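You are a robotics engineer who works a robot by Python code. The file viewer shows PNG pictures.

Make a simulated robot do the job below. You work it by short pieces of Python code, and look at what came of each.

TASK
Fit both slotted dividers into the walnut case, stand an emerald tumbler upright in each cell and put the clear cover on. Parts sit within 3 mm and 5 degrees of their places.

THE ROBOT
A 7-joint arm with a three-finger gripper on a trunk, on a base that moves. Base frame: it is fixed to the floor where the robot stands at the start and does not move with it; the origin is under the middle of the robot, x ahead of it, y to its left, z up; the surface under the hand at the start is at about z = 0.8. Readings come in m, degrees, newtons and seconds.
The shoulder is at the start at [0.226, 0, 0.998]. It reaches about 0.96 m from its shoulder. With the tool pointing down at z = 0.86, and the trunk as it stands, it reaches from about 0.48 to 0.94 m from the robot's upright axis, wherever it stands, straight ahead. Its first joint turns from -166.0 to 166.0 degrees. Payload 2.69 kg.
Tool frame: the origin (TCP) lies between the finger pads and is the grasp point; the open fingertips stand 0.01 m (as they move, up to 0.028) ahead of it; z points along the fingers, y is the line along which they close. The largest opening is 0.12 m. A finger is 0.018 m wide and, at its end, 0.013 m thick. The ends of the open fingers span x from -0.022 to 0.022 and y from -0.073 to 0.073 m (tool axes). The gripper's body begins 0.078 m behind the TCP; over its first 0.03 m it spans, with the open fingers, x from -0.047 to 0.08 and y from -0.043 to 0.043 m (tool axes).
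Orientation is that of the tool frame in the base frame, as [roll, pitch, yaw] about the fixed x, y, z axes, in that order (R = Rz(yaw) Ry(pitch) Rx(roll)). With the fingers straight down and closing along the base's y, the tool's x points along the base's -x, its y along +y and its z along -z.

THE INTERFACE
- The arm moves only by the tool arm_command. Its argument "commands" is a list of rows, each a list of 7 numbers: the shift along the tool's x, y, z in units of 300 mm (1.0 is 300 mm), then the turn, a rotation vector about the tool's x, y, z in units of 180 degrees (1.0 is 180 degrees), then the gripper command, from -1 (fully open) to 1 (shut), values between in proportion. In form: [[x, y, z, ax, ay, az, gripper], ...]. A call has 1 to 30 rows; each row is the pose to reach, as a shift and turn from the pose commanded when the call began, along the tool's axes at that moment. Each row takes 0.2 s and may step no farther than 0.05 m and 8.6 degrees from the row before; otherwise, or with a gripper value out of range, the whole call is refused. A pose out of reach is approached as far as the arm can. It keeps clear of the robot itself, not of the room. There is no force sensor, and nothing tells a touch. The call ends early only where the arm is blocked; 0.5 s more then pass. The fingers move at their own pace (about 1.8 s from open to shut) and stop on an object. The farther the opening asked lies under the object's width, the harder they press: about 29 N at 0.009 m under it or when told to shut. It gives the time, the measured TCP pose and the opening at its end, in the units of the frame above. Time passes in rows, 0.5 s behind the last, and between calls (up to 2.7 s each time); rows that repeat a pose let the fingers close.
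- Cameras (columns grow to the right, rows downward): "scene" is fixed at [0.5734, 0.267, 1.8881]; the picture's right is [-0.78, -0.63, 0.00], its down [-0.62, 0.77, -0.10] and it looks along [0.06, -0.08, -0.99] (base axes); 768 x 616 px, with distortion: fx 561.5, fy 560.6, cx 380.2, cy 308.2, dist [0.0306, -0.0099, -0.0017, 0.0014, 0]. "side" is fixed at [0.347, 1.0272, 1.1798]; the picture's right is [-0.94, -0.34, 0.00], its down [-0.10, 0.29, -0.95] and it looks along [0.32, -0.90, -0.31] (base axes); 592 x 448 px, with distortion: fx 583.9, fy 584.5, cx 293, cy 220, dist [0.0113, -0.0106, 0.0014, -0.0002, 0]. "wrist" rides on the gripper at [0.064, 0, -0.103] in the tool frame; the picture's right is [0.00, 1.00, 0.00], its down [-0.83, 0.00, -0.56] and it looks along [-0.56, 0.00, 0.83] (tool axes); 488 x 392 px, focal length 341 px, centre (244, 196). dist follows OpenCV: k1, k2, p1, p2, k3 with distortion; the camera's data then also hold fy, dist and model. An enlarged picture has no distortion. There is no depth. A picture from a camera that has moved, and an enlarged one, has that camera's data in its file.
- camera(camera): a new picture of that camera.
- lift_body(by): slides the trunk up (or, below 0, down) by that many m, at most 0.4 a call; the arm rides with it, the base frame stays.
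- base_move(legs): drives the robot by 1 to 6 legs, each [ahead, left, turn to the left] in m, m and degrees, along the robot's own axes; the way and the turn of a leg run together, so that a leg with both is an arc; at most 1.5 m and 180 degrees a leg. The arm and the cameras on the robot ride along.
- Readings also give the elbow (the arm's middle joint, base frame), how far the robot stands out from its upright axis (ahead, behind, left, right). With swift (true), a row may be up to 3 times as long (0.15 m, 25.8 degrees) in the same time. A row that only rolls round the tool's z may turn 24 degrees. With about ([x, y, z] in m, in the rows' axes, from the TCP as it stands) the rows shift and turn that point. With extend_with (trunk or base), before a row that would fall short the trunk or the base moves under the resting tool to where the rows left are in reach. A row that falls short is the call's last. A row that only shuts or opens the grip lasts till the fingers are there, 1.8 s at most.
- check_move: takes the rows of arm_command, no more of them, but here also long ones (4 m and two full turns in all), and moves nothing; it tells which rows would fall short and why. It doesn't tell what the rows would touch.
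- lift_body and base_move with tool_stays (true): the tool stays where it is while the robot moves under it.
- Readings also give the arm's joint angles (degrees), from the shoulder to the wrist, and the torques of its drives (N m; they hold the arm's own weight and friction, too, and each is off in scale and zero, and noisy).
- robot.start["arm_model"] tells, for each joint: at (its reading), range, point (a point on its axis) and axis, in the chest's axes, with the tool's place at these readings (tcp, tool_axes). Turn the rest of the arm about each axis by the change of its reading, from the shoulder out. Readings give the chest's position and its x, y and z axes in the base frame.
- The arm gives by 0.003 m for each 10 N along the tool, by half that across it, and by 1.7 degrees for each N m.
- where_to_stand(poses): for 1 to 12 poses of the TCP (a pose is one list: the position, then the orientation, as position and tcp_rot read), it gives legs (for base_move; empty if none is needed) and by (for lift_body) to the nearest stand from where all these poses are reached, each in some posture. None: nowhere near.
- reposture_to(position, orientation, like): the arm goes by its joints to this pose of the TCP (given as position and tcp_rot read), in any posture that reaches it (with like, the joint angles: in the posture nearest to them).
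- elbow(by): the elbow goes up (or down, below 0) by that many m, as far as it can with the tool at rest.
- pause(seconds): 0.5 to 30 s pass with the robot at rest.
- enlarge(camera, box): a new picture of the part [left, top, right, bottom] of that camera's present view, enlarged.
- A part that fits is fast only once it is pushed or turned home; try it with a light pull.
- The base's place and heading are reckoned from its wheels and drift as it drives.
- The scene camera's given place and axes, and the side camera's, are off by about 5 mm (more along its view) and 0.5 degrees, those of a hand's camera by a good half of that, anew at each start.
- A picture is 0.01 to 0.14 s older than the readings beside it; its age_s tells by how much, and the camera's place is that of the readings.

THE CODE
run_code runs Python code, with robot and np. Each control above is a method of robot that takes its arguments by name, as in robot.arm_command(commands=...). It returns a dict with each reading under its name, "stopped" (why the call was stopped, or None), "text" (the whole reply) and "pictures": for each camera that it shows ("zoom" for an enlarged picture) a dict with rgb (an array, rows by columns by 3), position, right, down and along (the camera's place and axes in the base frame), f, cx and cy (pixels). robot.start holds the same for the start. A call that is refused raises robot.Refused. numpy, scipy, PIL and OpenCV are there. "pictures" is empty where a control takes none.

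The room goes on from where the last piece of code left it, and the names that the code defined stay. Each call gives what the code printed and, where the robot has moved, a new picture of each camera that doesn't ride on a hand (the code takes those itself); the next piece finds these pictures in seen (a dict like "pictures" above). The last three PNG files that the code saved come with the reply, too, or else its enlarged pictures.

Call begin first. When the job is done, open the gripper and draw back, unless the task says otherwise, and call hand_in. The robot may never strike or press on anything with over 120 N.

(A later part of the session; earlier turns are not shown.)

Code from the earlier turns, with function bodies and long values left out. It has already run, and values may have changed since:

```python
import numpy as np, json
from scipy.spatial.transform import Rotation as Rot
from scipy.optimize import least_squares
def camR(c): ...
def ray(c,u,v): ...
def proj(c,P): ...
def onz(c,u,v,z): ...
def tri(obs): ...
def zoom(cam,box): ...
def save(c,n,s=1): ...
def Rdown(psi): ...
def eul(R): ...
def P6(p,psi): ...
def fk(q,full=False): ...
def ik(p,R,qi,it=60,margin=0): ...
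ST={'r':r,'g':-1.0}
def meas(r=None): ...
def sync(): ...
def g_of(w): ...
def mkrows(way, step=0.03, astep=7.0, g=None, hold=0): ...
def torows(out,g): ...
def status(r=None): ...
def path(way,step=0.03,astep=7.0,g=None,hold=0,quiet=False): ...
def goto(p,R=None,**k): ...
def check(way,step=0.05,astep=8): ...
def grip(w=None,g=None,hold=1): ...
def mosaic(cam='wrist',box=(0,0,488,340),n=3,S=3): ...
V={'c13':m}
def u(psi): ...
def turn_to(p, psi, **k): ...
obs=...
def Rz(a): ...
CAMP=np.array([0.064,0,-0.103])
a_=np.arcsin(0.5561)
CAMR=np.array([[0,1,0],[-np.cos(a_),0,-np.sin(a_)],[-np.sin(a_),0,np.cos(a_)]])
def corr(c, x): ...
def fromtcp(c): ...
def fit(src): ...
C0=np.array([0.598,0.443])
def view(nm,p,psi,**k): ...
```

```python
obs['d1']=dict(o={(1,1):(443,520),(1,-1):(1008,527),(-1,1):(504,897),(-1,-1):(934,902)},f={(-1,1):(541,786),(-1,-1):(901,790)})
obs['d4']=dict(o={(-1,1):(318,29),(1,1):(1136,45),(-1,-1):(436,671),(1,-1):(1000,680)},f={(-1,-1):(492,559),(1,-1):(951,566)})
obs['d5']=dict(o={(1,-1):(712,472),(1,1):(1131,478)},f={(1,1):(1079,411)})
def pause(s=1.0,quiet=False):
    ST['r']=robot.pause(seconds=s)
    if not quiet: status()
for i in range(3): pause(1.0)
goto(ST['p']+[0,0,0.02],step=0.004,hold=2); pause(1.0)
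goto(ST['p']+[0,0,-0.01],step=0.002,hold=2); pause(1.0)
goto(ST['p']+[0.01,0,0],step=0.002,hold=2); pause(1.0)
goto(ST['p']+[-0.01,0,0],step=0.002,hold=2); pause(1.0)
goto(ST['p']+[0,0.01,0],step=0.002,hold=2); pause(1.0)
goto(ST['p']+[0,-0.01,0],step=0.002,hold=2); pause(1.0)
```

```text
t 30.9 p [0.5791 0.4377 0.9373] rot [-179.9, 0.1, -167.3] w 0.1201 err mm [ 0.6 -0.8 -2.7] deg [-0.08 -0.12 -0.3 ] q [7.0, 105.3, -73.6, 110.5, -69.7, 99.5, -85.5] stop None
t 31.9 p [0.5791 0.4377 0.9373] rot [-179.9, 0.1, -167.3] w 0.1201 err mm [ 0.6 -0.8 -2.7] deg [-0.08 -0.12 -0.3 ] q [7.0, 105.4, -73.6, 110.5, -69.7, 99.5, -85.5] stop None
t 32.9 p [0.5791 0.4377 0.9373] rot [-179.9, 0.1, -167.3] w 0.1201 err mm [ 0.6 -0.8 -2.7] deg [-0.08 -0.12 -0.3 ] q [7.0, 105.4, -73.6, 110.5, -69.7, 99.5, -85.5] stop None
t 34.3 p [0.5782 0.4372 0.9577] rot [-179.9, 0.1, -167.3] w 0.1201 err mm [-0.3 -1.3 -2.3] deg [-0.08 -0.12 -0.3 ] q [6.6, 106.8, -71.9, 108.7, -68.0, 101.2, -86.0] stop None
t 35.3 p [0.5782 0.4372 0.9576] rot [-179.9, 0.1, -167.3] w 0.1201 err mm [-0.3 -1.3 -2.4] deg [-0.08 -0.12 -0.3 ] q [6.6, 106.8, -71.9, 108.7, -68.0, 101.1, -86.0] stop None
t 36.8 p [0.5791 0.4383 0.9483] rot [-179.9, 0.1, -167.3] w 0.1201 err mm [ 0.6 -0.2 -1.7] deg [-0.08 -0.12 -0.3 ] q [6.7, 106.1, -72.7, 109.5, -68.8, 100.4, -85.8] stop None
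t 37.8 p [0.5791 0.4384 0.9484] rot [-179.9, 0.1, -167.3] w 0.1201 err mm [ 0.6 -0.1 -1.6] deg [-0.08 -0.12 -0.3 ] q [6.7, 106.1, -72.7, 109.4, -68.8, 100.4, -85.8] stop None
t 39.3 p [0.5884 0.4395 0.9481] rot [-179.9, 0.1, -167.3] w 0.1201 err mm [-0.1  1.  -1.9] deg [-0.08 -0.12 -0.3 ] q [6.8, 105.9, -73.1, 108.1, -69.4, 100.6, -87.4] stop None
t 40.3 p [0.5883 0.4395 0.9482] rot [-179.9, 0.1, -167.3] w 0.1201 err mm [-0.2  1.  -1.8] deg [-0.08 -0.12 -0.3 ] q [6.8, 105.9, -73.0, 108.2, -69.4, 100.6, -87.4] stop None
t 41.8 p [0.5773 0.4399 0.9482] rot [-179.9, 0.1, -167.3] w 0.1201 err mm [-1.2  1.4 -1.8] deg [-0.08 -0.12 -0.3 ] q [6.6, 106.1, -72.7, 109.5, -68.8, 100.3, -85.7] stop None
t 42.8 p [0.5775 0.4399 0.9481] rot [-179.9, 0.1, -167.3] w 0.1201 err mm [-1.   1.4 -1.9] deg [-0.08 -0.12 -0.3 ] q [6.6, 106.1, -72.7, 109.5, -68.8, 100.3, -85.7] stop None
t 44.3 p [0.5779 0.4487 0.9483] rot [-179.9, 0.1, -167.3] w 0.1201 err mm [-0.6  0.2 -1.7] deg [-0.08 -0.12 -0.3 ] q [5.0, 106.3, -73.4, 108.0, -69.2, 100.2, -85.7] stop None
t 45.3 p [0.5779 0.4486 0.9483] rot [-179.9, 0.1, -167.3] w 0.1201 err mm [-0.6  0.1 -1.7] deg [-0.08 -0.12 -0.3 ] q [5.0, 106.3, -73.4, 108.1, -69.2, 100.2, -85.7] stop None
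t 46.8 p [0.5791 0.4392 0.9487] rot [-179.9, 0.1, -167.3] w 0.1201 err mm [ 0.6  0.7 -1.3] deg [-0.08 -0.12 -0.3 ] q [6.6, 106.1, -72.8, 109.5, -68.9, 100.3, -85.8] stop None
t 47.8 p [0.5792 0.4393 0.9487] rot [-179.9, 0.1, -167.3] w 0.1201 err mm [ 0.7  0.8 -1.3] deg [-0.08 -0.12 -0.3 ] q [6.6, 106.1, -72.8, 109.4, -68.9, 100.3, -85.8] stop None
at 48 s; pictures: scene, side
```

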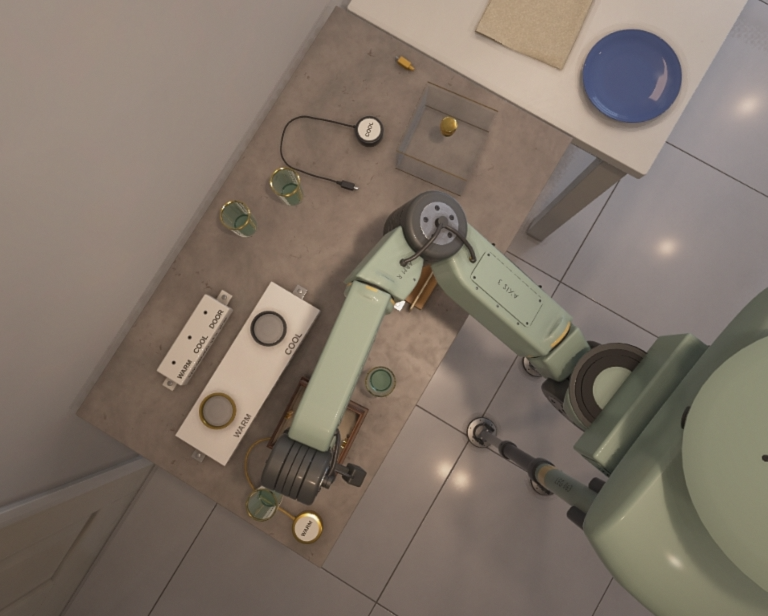

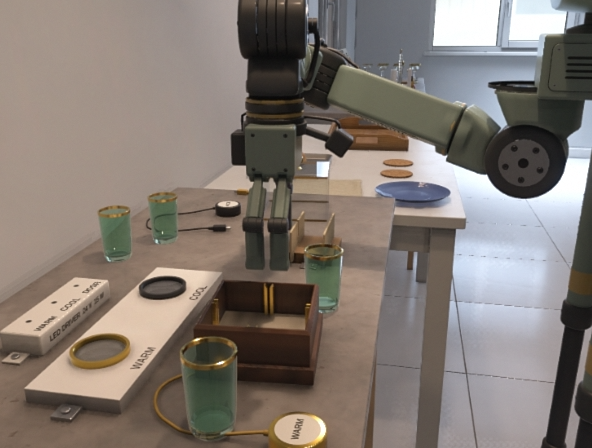

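```python
Cold=np.array([0.595,0.433])
V['c13']['cmd']=(np.array([0.555,0.425,1.0]),Rdown(13))
for nm,psi in [('c93',93),('c-77',-77),('c-167',-167)]: V[nm]['cmd']=(np.r_[Cold-0.04*u(psi),1.0],Rdown(psi))
for nm,p,psi in [('d1',np.r_[C0-0.12*u(-167),0.96],-167),('d2',np.r_[C0-0.035*u(-122),0.95],-122),('d3',np.r_[C0-0.13*u(-77)+0.03*u(13),0.97],-77),('d4',np.r_[C0-0.02*u(-77),0.94],-77),('d5',np.r_[C0-0.02*u(13)-0.06*u(103),1.04],13),('d6',np.r_[C0-0.02*u(13),0.94],13)]:
    V[nm]['cmd']=(p,Rdown(psi))
_mos=mosaic
def mosaic(*a,**k):
    c=_mos(*a,**k); c['cmd']=(ST['p'].copy(),ST['R'].copy()); return c
def fromcmd(c):
    p,R=c['cmd']; d=dict(c); d['position']=p+R@CAMP; d['right'],d['down'],d['along']=CAMR@R.T; return d
s1=fit(lambda c:c); s2=fit(fromtcp); s3=fit(fromcmd)
def tilted(psi,ax,ang): return Rdown(psi)@Rot.from_euler(ax,ang,degrees=True).as_matrix()
def lookpose(R,target,dist):
    along=R@CAMR[2]; cp=np.array(target)-along*dist; return cp-R@CAMP
tg=np.r_[C0,0.84]
for nm,R in [('t1',tilted(13,'y',30)),('t2',tilted(13,'x',25)),('t3',tilted(13,'x',-25))]:
    p=lookpose(R,tg+0.03*np.r_[u(13),0],0.28); print(nm,p,R[:,2]); check([(p,R)])
```

```text
cost 62.54531103611221 [ 0.5981  0.4431 12.9369  0.0651  0.8573  0.0596  0.8175] 
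 sd [0.0002 0.0002 0.1931 0.0002 0.0031 0.0002 0.0031 0.0005 0.0017 0.0025
 0.0013 0.0021 0.0028] 
 mount [-0.5496  0.3957  0.8166] [-0.0948  0.438  -0.476 ]
[[-0.2777  0.7133  0.1599 -0.1099 -0.0443  0.006 ]
 [ 0.5468 -0.0991  0.0448  0.0369  0.1203  0.0224]
 [ 0.3878 -0.3549 -0.1582  0.0867  0.0756  0.0481]
 [-0.2921  0.394   0.5448 -0.0623 -0.0658 -0.0203]
 [-0.1953 -0.0405 -0.4595 -0.0182 -0.0368  0.0434]
 [ 0.0926  0.4128  0.1464 -0.0384  0.0202 -0.0998]
 [-0.243  -0.6728  0.439   0.0759 -0.0421  0.0319]
 [ 0.4529 -0.3779 -0.5015  0.0661  0.0683  0.0287]
 [-0.5324 -0.143  -0.3039 -0.0229 -0.0788 -0.086 ]
 [ 0.0504  0.175   0.1025 -0.0205  0.0146 -0.0084]]
cost 69.32134702007774 [ 0.5979  0.4435 12.4312  0.0655  0.8558  0.0599  0.8157] 
 sd [0.0002 0.0002 0.1918 0.0002 0.0031 0.0002 0.0031 0.0005 0.0017 0.0025
 0.0013 0.0021 0.0028] 
 mount [ 0.2051 -0.1928  0.462 ] [-0.0624  0.3653 -0.3163]
[[ 0.1683  0.8433  0.4397 -0.134   0.0077  0.1022]
 [-0.0453  0.1505 -0.4014 -0.0045  0.0055  0.0216]
 [-0.1815 -0.1579 -0.5944  0.0628 -0.0001 -0.0403]
 [-0.3469  0.3833 -0.5365 -0.0595 -0.0948  0.0135]
 [ 0.5235 -0.6076  0.366   0.0675  0.0936  0.0475]
 [ 0.1782  0.3241  0.3004 -0.0312  0.0208 -0.0687]
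 [-0.16   -0.74   -0.6751  0.0761 -0.0354  0.0039]
 [ 0.2742  0.0429  0.2705  0.0351  0.0502  0.0287]
 [-0.5924 -0.4814  0.7747  0.0152 -0.071  -0.1065]
 [ 0.1855  0.2396  0.0643 -0.032   0.0494 -0.0245]]
cost 82.77683357872303 [ 0.5975  0.4434 12.4951  0.065   0.8593  0.0594  0.8195] 
 sd [0.0002 0.0002 0.1929 0.0002 0.0031 0.0002 0.0032 0.0005 0.0017 0.0025
 0.0013 0.0021 0.0028] 
 mount [0.355  0.4595 0.3075] [-0.159   0.2744 -0.3055]
[[ 0.4728  1.1328 -0.0202 -0.227   0.1029 -0.0177]
 [ 0.3545 -0.0368 -0.1875  0.0437  0.109  -0.0092]
 [ 0.5373 -0.0884 -0.1005  0.0581  0.1184  0.0817]
 [-0.294   0.1454  0.4802 -0.012  -0.0723  0.005 ]
 [-0.3347  0.0948 -0.1183 -0.0255 -0.0774  0.1837]
 [ 0.147   0.3532 -0.054  -0.0696  0.0306 -0.1612]
 [-0.7915 -1.229   0.2182  0.1288 -0.1835  0.0623]
 [-0.0079 -0.1865  0.016   0.0547  0.0231 -0.0347]
 [ 0.1749 -0.0771 -0.3263 -0.0051  0.0242 -0.0914]
 [-0.2521 -0.1003  0.0981  0.0426 -0.0554 -0.0402]]
t1 [0.613  0.4465 0.9982] [-0.4872 -0.1125 -0.866 ]
every row is in reach
t2 [0.5255 0.4825 0.9576] [ 0.0951 -0.4118 -0.9063]
every row is in reach
t3 [0.5502 0.3757 0.9576] [-0.0951  0.4118 -0.9063]
every row is in reach
at 48 s; pictures: scene, side
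```

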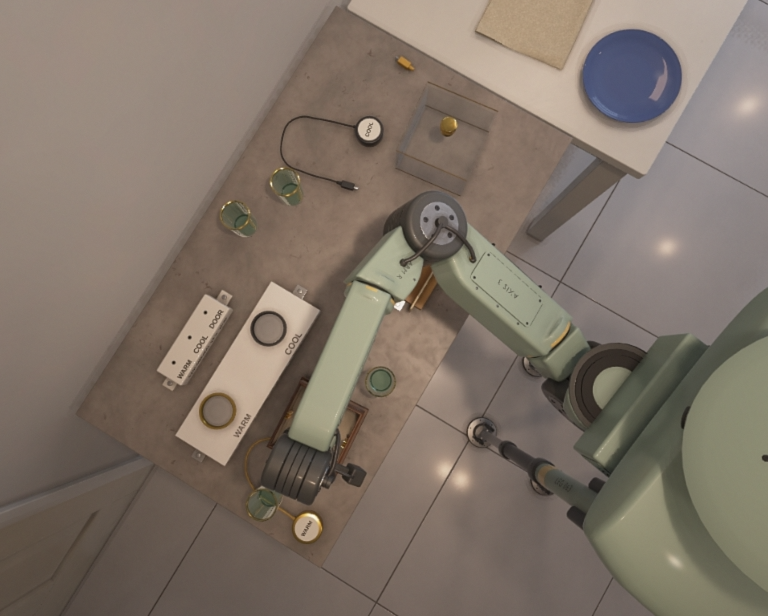

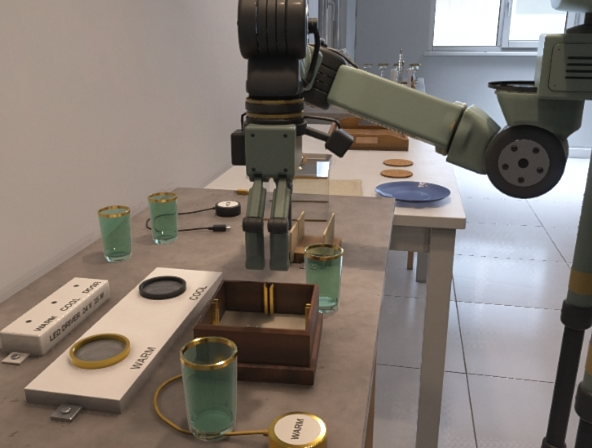

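```python
goto(ST['p']+[0,0,0.04])
for nm,R,fn in [('t1',tilted(13,'y',25),'a.png'),('t2',tilted(13,'x',25),'b.png'),('t3',tilted(13,'x',-25),'c.png')]:
    p=lookpose(R,tg+0.03*np.r_[u(13),0],0.30)
    goto(p,R,hold=2,astep=5); V[nm]=mosaic(); save(V[nm],fn)
goto((0.58,0.43,1.0),13,hold=1)
```

```text
t 48.6 p [0.5788 0.4381 0.9889] rot [-179.9, 0.1, -167.3] w 0.1201 err mm [ 0.3 -0.4 -1.1] deg [-0.08 -0.12 -0.3 ] q [6.0, 108.9, -69.4, 105.8, -65.6, 103.6, -86.9] stop None
t 50.2 p [0.5971 0.4417 1.0149] rot [-179.8, -25.0, -167.0] w 0.1201 err mm [ 0.4 -1.  -1.2] deg [-0.18 -0.04  0.08] q [1.1, 106.9, -73.3, 84.2, -47.9, 112.4, -96.0] stop None
t 52.3 p [0.5119 0.4875 0.971 ] rot [-155.0, 0.2, -167.1] w 0.1201 err mm [-1.2  0.6 -1.6] deg [ 0.04 -0.19 -0.1 ] q [-19.3, 117.6, -88.3, 92.2, -58.4, 115.1, -80.3] stop None
t 54.9 p [0.5413 0.3674 0.9719] rot [154.8, 0.1, -167.2] w 0.1201 err mm [ 0.4  1.  -0.7] deg [ 0.22 -0.05 -0.2 ] q [30.9, 94.7, -57.4, 131.4, -65.4, 85.2, -86.6] stop None
t 56.2 p [0.5788 0.4288 0.9975] rot [-179.9, 0.3, -167.1] w 0.1201 err mm [-1.2 -1.2 -2.5] deg [-0.03 -0.31 -0.1 ] q [8.6, 112.9, -70.2, 106.0, -62.2, 101.4, -88.9] stop None
at 56 s; pictures: scene, side, a.png, b.png, c.png
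```

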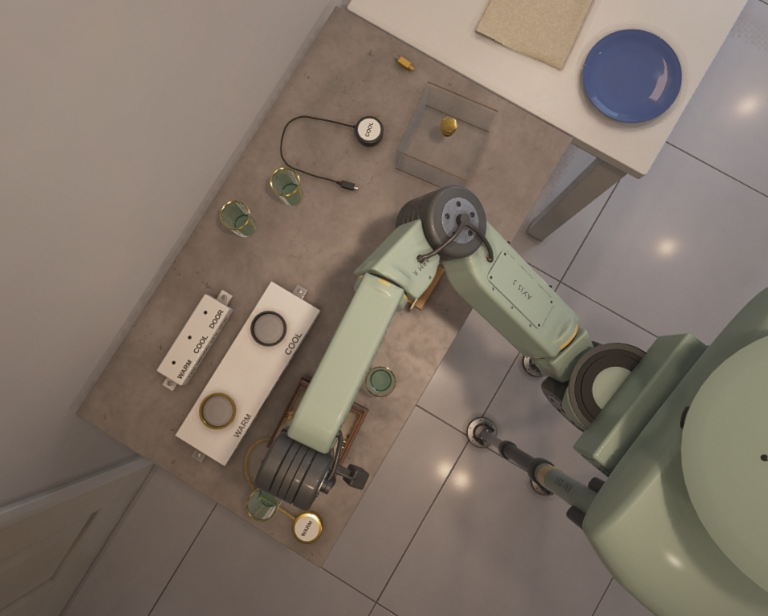

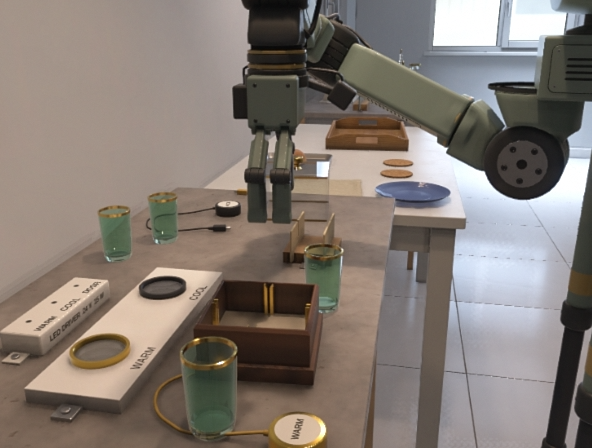

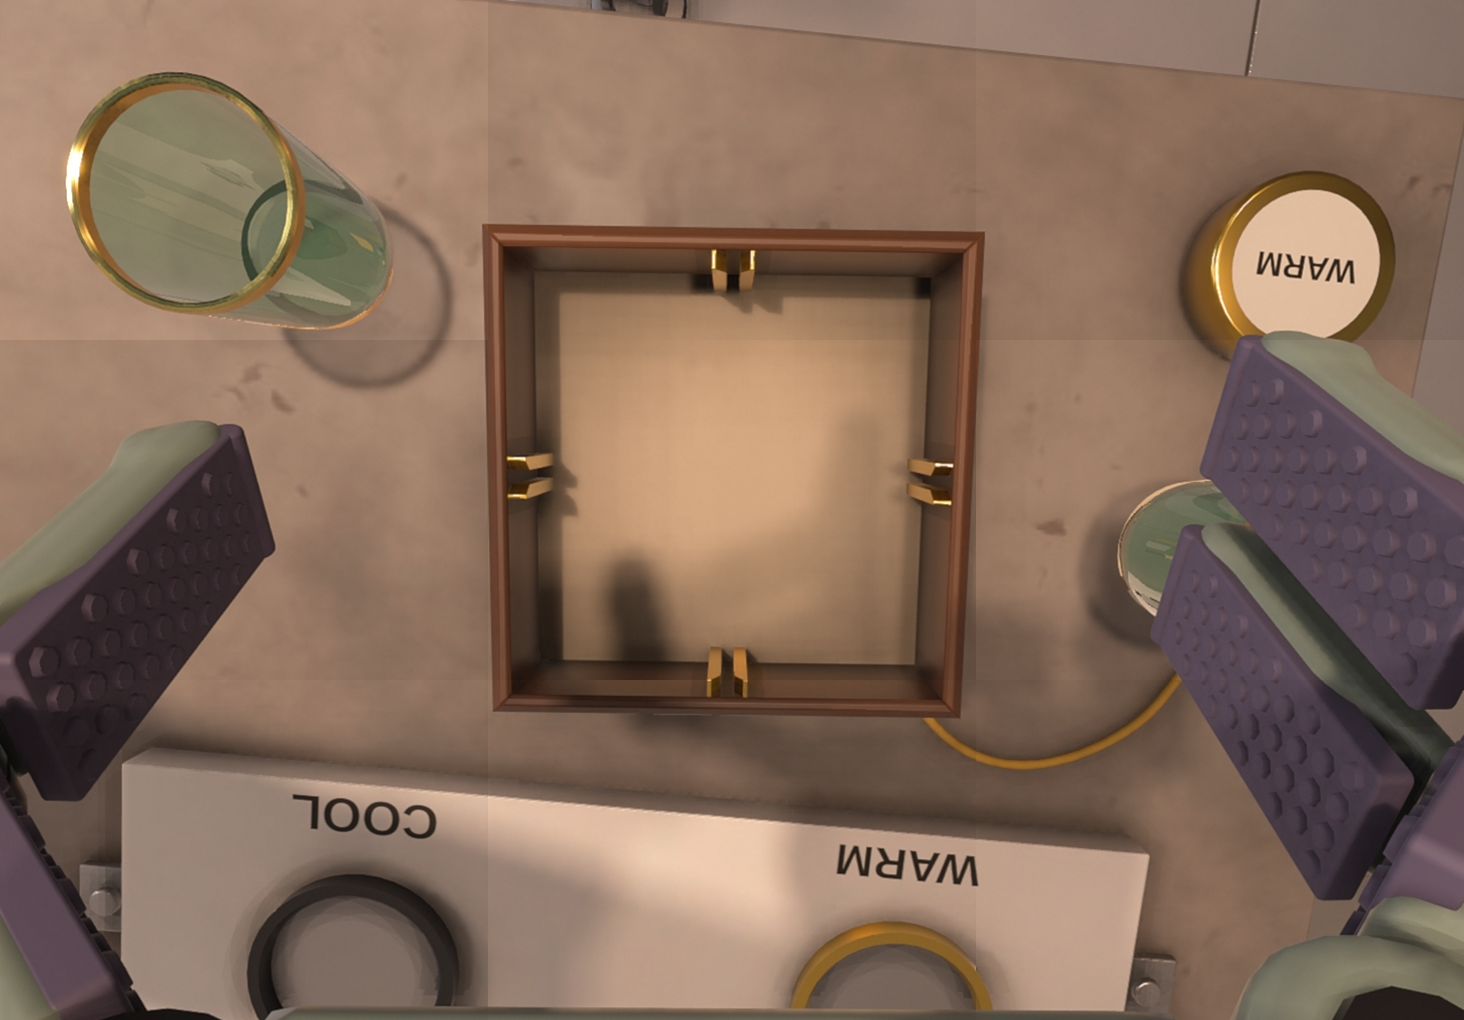

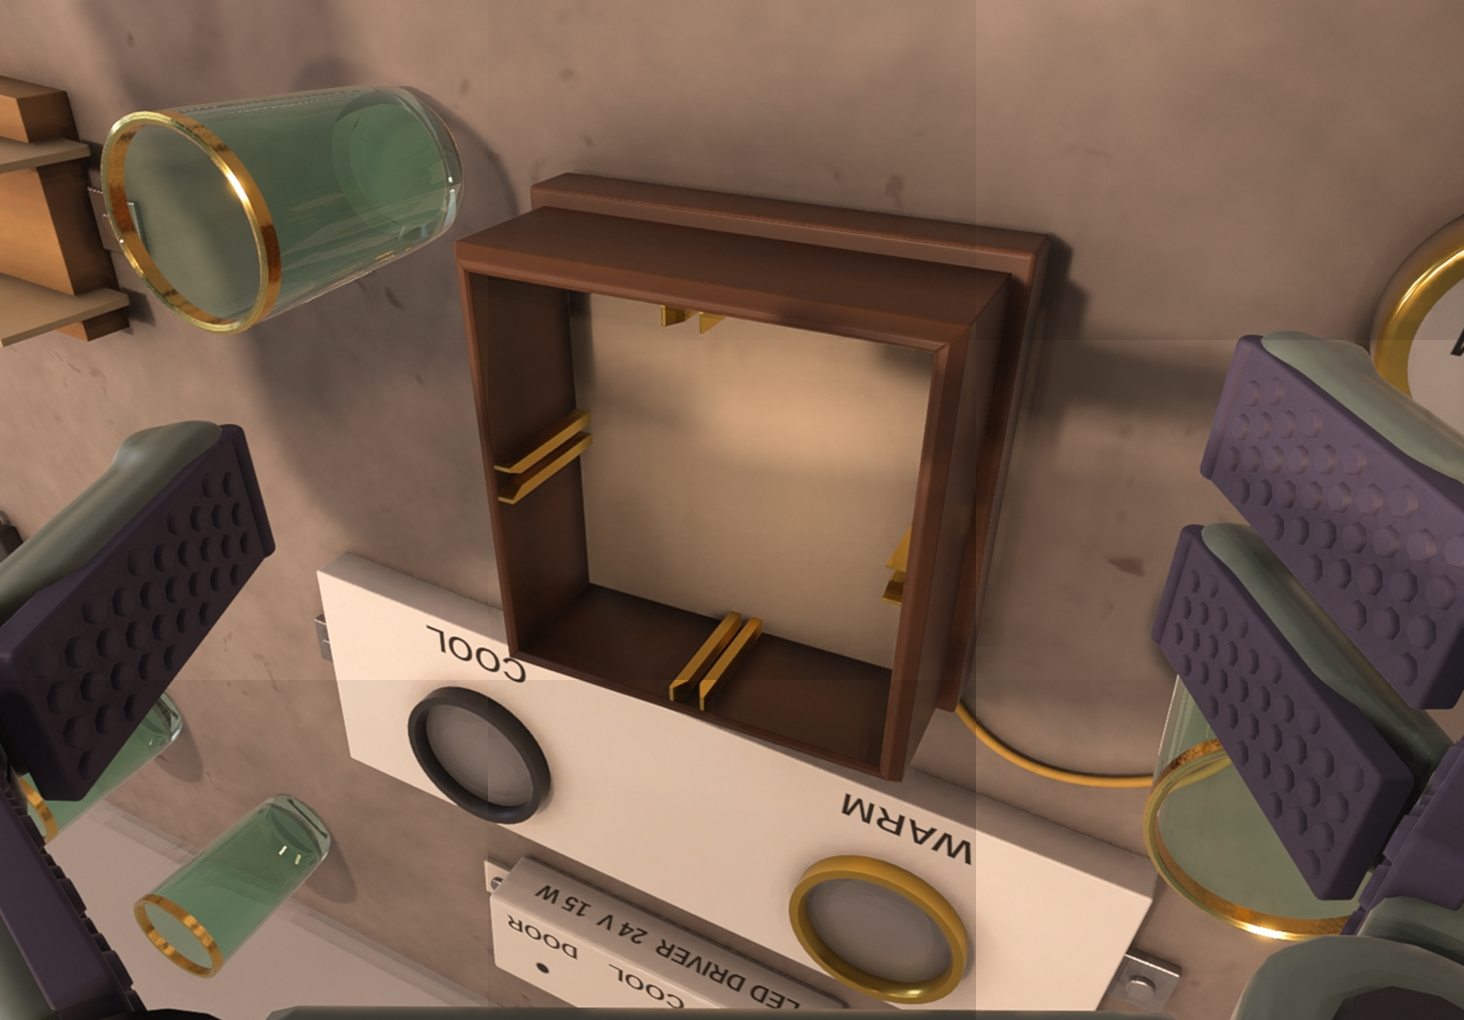

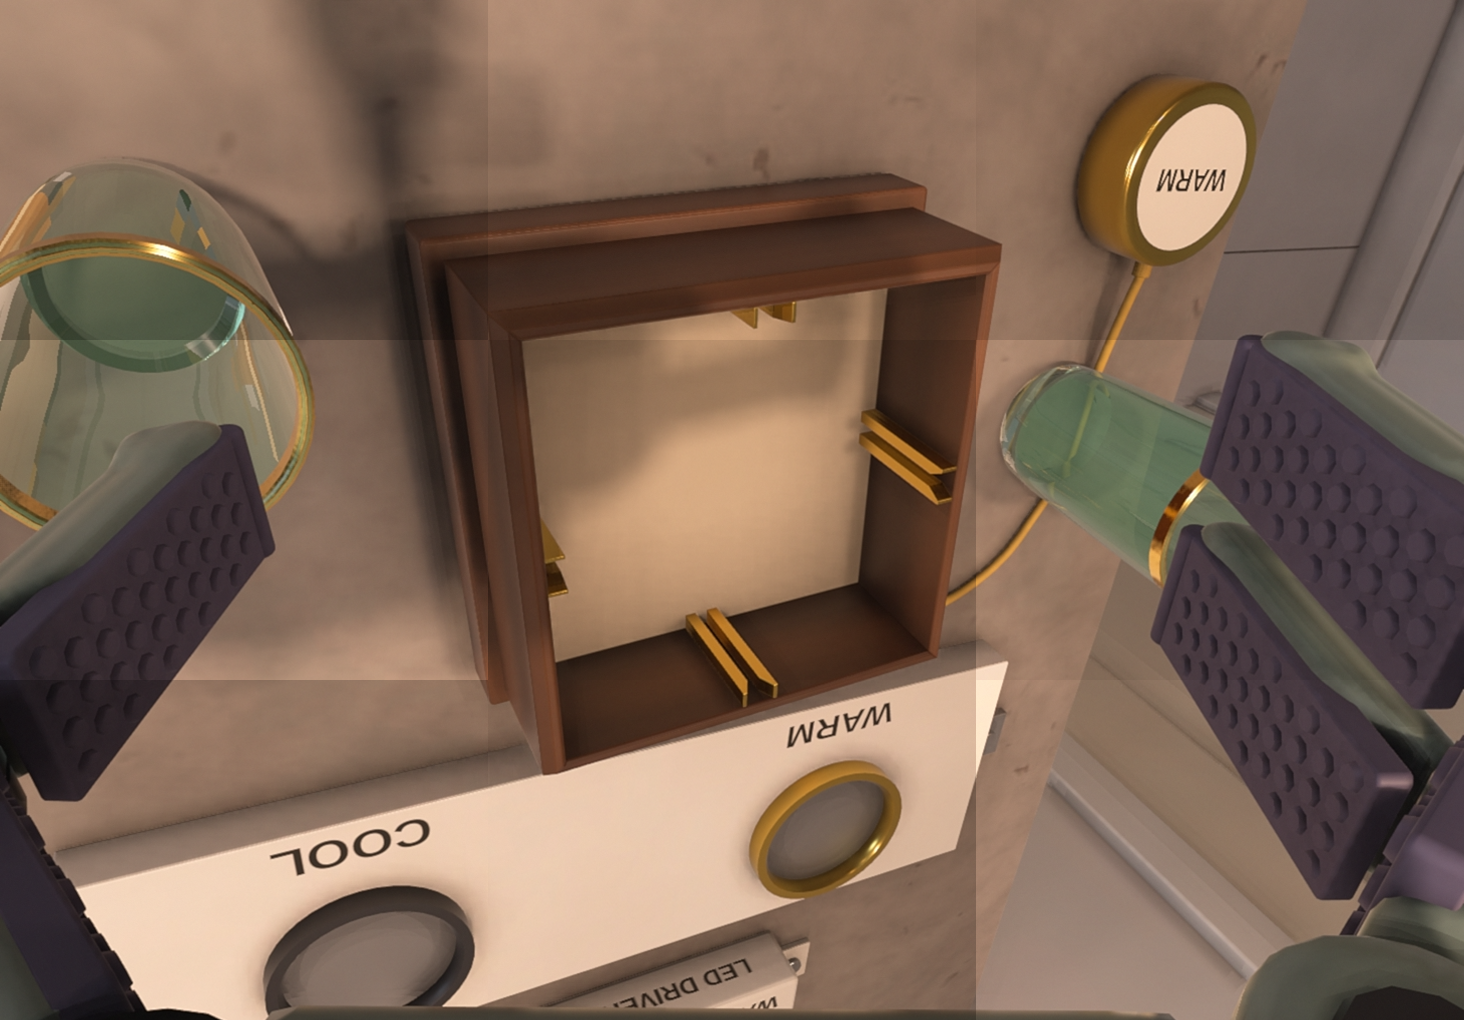

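```python
obs['t1']=dict(o={(-1,-1):(483,225),(-1,1):(985,233),(1,-1):(493,711),(1,1):(960,717)},f={(-1,-1):(534,271),(-1,1):(931,278),(1,-1):(541,660),(1,1):(915,665)})
obs['t2']=dict(o={(-1,-1):(456,242),(-1,1):(972,326),(1,1):(903,780)},f={(1,-1):(590,582)})
obs['t3']=dict(o={(-1,1):(1002,244),(-1,-1):(490,313),(1,-1):(543,773)},f={(1,1):(859,582)})
# given mount (mean over views)
GP=np.mean([c['tcp'][1].T@(c['position']-c['tcp'][0]) for c in V.values()],0)
GR=Rot.from_matrix([camR(c)@c['tcp'][1] for c in V.values()]).mean().as_matrix()
print(GP,GR)
CH=np.array([0.2051,0.1012,0.998]); CHR=Rz(np.degrees(0.0034))
def toolposes(c):
    R2=camR(c).T@GR; p2=c['position']-R2@GP
    p3,R3=fk(np.array(c['q'])); 
    return [c['tcp'],(p2,R2),c['cmd'],(CH+CHR@p3,CHR@R3)]
for n,c in V.items():
    T=toolposes(c); print(n,[((p-T[2][0])*1000).round(1) for p,R in (T[0],T[1],T[3])],[np.degrees(Rot.from_matrix(R@T[2][1].T).as_rotvec()).round(2) for p,R in (T[0],T[1],T[3])])
def withpose(c,p,R):
    d=dict(c); d['position']=p+R@CAMP; d['right'],d['down'],d['along']=CAMR@R.T; return d
def fused(c,w=(1,1,0,0)):
    T=toolposes(c); w=np.array(w,float)/sum(w)
    return sum(a*t[0] for a,t in zip(w,T)),Rot.from_matrix([t[1] for t in T]).mean(weights=w).as_matrix()
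import io,contextlib
for w in [(1,0,0,0),(0,1,0,0),(0,0,1,0),(0,0,0,1),(1,1,0,0),(1,1,1,0),(1,1,1,1),(1,1,0,2)]:
    with contextlib.redirect_stdout(io.StringIO()): s=fit(lambda c:withpose(c,*fused(c,w)))
    print(w,round(s.cost,1),s.x[:7],s.x[7:10]*1000,np.degrees(s.x[10:13]),'pix',np.sum(s.fun**2)/2-np.sum((s.x[13:].reshape(-1,6)/([0.0004]*3+[np.radians(0.08)]*3))**2)/2)
```

```text
[ 0.0641 -0.0004 -0.1032] [[ 0.0054  1.     -0.0004]
 [-0.8309  0.0043 -0.5564]
 [-0.5564  0.0033  0.8309]]
c13 [array([-0.6,  1. , -0.4]), array([-0.3,  1.5, -0.7]), array([-1.7,  3.6,  0.2])] [array([-0.2 , -0.46,  0.1 ]), array([-0.07, -0.41,  0.01]), array([-0.06, -0.41,  0.37])]
c93 [array([-0.3, -0.2, -1.5]), array([ 0.9, -0.5, -0.5]), array([-2. ,  3.1, -0.4])] [array([ 0., -0.,  0.]), array([-0.08,  0.03, -0.03]), array([ 0.  , -0.02,  0.33])]
c-77 [array([ 0.9, -0.4, -1.6]), array([ 0.6, -0.7, -0.8]), array([-1. ,  3.5, -1.7])] [array([ 0.07, -0.29, -0.2 ]), array([ 0.12, -0.17, -0.09]), array([ 0.03, -0.22,  0.17])]
c-167 [array([-0.1, -0.3, -2.7]), array([ 1.3, -0.3, -1.3]), array([-2.5,  4.3, -0.3])] [array([ 0.1 ,  0.02, -0.1 ]), array([ 0.01,  0.01, -0.14]), array([ 0.07, -0.03,  0.33])]
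d1 [array([ 1.6,  0.9, -1.2]), array([-0. ,  1. , -2.1]), array([-0.4,  4.1, -1.1])] [array([ 0.07,  0.12, -0.  ]), array([0.01, 0.14, 0.04]), array([-0.05,  0.15,  0.32])]
d2 [array([-1.8,  0.8,  0. ]), array([-0.1, -0.2, -1.5]), array([-2.7,  3.7, -1. ])] [array([-0.16, -0.25, -0.3 ]), array([-0.14, -0.28, -0.26]), array([-0.19, -0.31,  0.12])]
d3 [array([ 0.3,  1.6, -0.7]), array([ 0.2,  1. , -1.3]), array([-2.5,  4. , -1.5])] [array([-0.24,  0.15,  0.1 ]), array([-0.3 ,  0.17,  0.03]), array([-0.35,  0.1 ,  0.51])]
d4 [array([1.5, 0.5, 0. ]), array([ 2. ,  0.2, -1.1]), array([-1.7,  3.3, -0.7])] [array([-0.02,  0.1 , -0.1 ]), array([ 0.03,  0.08, -0.04]), array([-0.16,  0.06,  0.51])]
d5 [array([-0.2, -1.5, -1.2]), array([-0.3, -0.4, -1. ]), array([-1.6,  2. , -1.3])] [array([-0.08, -0.12, -0.2 ]), array([-0.21, -0.15, -0.12]), array([-0.27, -0.15,  0.28])]
d6 [array([ 0.5, -0.8, -2.9]), array([-0.6, -0.7, -1.5]), array([-2.5,  1.8, -2.3])] [array([-0.17, -0.14, -0.3 ]), array([-0.26, -0.18, -0.25]), array([-0.34, -0.17,  0.17])]
t1 [array([ 0.4, -1. , -1.2]), array([-1. , -0.4, -1.8]), array([-2.2,  2.7,  1.3])] [array([-0.18, -0.04,  0.08]), array([-0.28, -0.04, -0.09]), array([-0.1 ,  0.  ,  0.41])]
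t2 [array([-1.2,  0.6, -1.6]), array([-0. , -0.5, -0.6]), array([-3.2,  2.8, -1. ])] [array([ 0.04, -0.19, -0.1 ]), array([ 0.09, -0.22, -0.01]), array([ 0.11, -0.09,  0.45])]
t3 [array([ 0.4,  1. , -0.7]), array([ 0.1, -0.6, -1.2]), array([-1.9,  3.1,  1.2])] [array([ 0.22, -0.05, -0.2 ]), array([ 0.23, -0.12, -0.25]), array([ 0.3 , -0.16,  0.2 ])]
(1, 0, 0, 0) 87.2 [ 0.5979  0.4437 12.5246  0.0653  0.8611  0.0596  0.8214] [-0.2505  2.4327 -3.4458] [-0.1197  0.4536 -0.3655] pix 55.431106490377836
(0, 1, 0, 0) 76.7 [ 0.5982  0.4432 12.7361  0.0649  0.8616  0.0592  0.8222] [-0.5601  2.558  -2.2661] [-0.146   0.5314 -0.558 ] pix 51.1934121123359
(0, 0, 1, 0) 96.1 [ 0.5977  0.4435 12.5014  0.0648  0.862   0.0592  0.8225] [ 0.238   1.6253 -1.4278] [-0.2125  0.3064 -0.2934] pix 57.114967953932954
(0, 0, 0, 1) 68.0 [ 0.5959  0.4467 12.6441  0.0655  0.8624  0.0599  0.8224] [ 0.4852  3.257  -4.6778] [-0.0692  0.2428 -0.1303] pix 51.84797264626795
(1, 1, 0, 0) 67.4 [ 0.5981  0.4434 12.6303  0.0651  0.8614  0.0594  0.8218] [-0.4061  2.4933 -2.8292] [-0.1327  0.4926 -0.4616] pix 49.47940500624011
(1, 1, 1, 0) 68.3 [ 0.5979  0.4435 12.5873  0.065   0.8616  0.0594  0.822 ] [-0.1902  2.2015 -2.3501] [-0.1594  0.4304 -0.4056] pix 49.372259317376376
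(1, 1, 1, 1) 61.3 [ 0.5974  0.4443 12.6016  0.0651  0.8618  0.0595  0.8221] [-0.0221  2.4614 -2.918 ] [-0.1369  0.3836 -0.3369] pix 47.76840213242783
(1, 1, 0, 2) 58.1 [ 0.597   0.445  12.6372  0.0653  0.8619  0.0596  0.8221] [ 0.0385  2.8718 -3.7374] [-0.101   0.3677 -0.2961] pix 47.25788164242877
at 56 s; pictures: none, as the robot has not moved
```

```python
# rigid correction of FK to the readings
def fitG():
    A=[toolposes(c) for c in V.values()]
    def res(x):
        G=Rot.from_rotvec(x[3:6]).as_matrix(); out=[]
        for T in A:
            p=(T[0][0]+T[1][0])/2; R=Rot.from_matrix([T[0][1],T[1][1]]).mean().as_matrix()
            out+=list((G@(T[3][0]-[0.6,0.4,1])+[0.6,0.4,1]+x[:3]-p)/0.0005)+list(Rot.from_matrix(G@T[3][1]@R.T).as_rotvec()/0.0012)
        return out
    s=least_squares(res,np.zeros(6)); return s.x,np.sqrt(np.mean(s.fun**2))
GX,e=fitG(); print(GX,e)
_tp=toolposes
def toolposes2(c):
    T=_tp(c); G=Rot.from_rotvec(GX[3:6]).as_matrix()
    T[3]=(G@(T[3][0]-[0.6,0.4,1])+[0.6,0.4,1]+GX[:3],G@T[3][1]); return T
def fused(c,w=(1,1,0,1)):
    T=toolposes2(c); w=np.array(w,float)/sum(w)
    return sum(a*t[0] for a,t in zip(w,T)),Rot.from_matrix([t[1] for t in T]).mean(weights=w).as_matrix()
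s=fit(lambda c:withpose(c,*fused(c))); MOUNT=s.x[7:13].copy(); CASE=s.x[:7].copy()
def cal(c): return corr(withpose(c,*fused(c)),MOUNT)
def caltool(c): return corr(withpose(c,np.zeros(3),np.eye(3)),MOUNT)
RK=np.array([0.637,0.115])
ST['psi']=13
view('r1',np.r_[RK-0.07*u(8),0.96],8); save(V['r1'],'a.png')
view('r2',np.r_[RK-0.03*u(-82),0.95],-82); save(V['r2'],'b.png')
view('r3',np.r_[RK-0.10*u(-172),0.96],-172); save(V['r3'],'c.png')
```

```text
[ 0.0018 -0.0032 -0.0006  0.0006  0.0001 -0.0071] 1.3286294063524413
cost 59.02975950058152 [ 0.598   0.4435 12.4979  0.0652  0.8615  0.0596  0.8218] 
 sd [0.0002 0.0002 0.1512 0.0002 0.0007 0.0002 0.0008 0.0004 0.0005 0.001
 0.0011 0.0017 0.0023] 
 mount [-0.099   2.7352 -3.4279] [-0.1135  0.4068 -0.3519]
[[ 0.0953  0.7194  0.4134 -0.1103  0.0112  0.0395]
 [ 0.1372  0.0176 -0.0461  0.0229  0.0486  0.0044]
 [ 0.0229 -0.1425 -0.4195  0.058   0.0339 -0.0188]
 [-0.1709  0.1639  0.175  -0.0239 -0.0572  0.0112]
 [ 0.0701 -0.2397 -0.125   0.0134  0.0123  0.0358]
 [ 0.2428  0.3899  0.1737 -0.0398  0.0323 -0.0835]
 [-0.0561 -0.4578 -0.072   0.0483 -0.0231  0.0311]
 [ 0.2312 -0.0352  0.0772  0.0454  0.0409  0.0037]
 [-0.246  -0.297   0.0951  0.0086 -0.0565 -0.0516]
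 [ 0.2273  0.1837  0.0486 -0.0199  0.0595 -0.0127]
 [ 0.0831  0.0407  0.112  -0.0033  0.0118  0.0454]
 [-0.2916 -0.0926 -0.2219 -0.0036 -0.0379  0.0042]
 [-0.3469 -0.2019 -0.2713 -0.0039 -0.0467 -0.0339]]
t 58.8 p [0.5666 0.106  0.9567] rot [180.0, 0.1, -171.9] w 0.1201 err mm [-1.1  0.7 -3.3] deg [ 0.01 -0.1   0.1 ] q [72.1, 103.5, -56.1, 137.8, -55.3, 100.9, -115.2] stop None
t 62.1 p [0.6335 0.1441 0.9485] rot [179.9, 0.1, 97.9] w 0.1201 err mm [ 0.7 -0.6 -1.5] deg [-0.09 -0.11 -0.1 ] q [62.9, 110.6, -66.6, 128.0, -59.6, 94.5, -27.5] stop None
t 65.4 p [0.7357 0.1278 0.9576] rot [180.0, 0.3, 8.0] w 0.1201 err mm [-0.3 -1.1 -2.4] deg [-0.04  0.3   0.  ] q [56.0, 112.2, -75.3, 109.3, -64.0, 95.6, 49.4] stop None
at 65 s; pictures: scene, side, a.png, b.png, c.png
```

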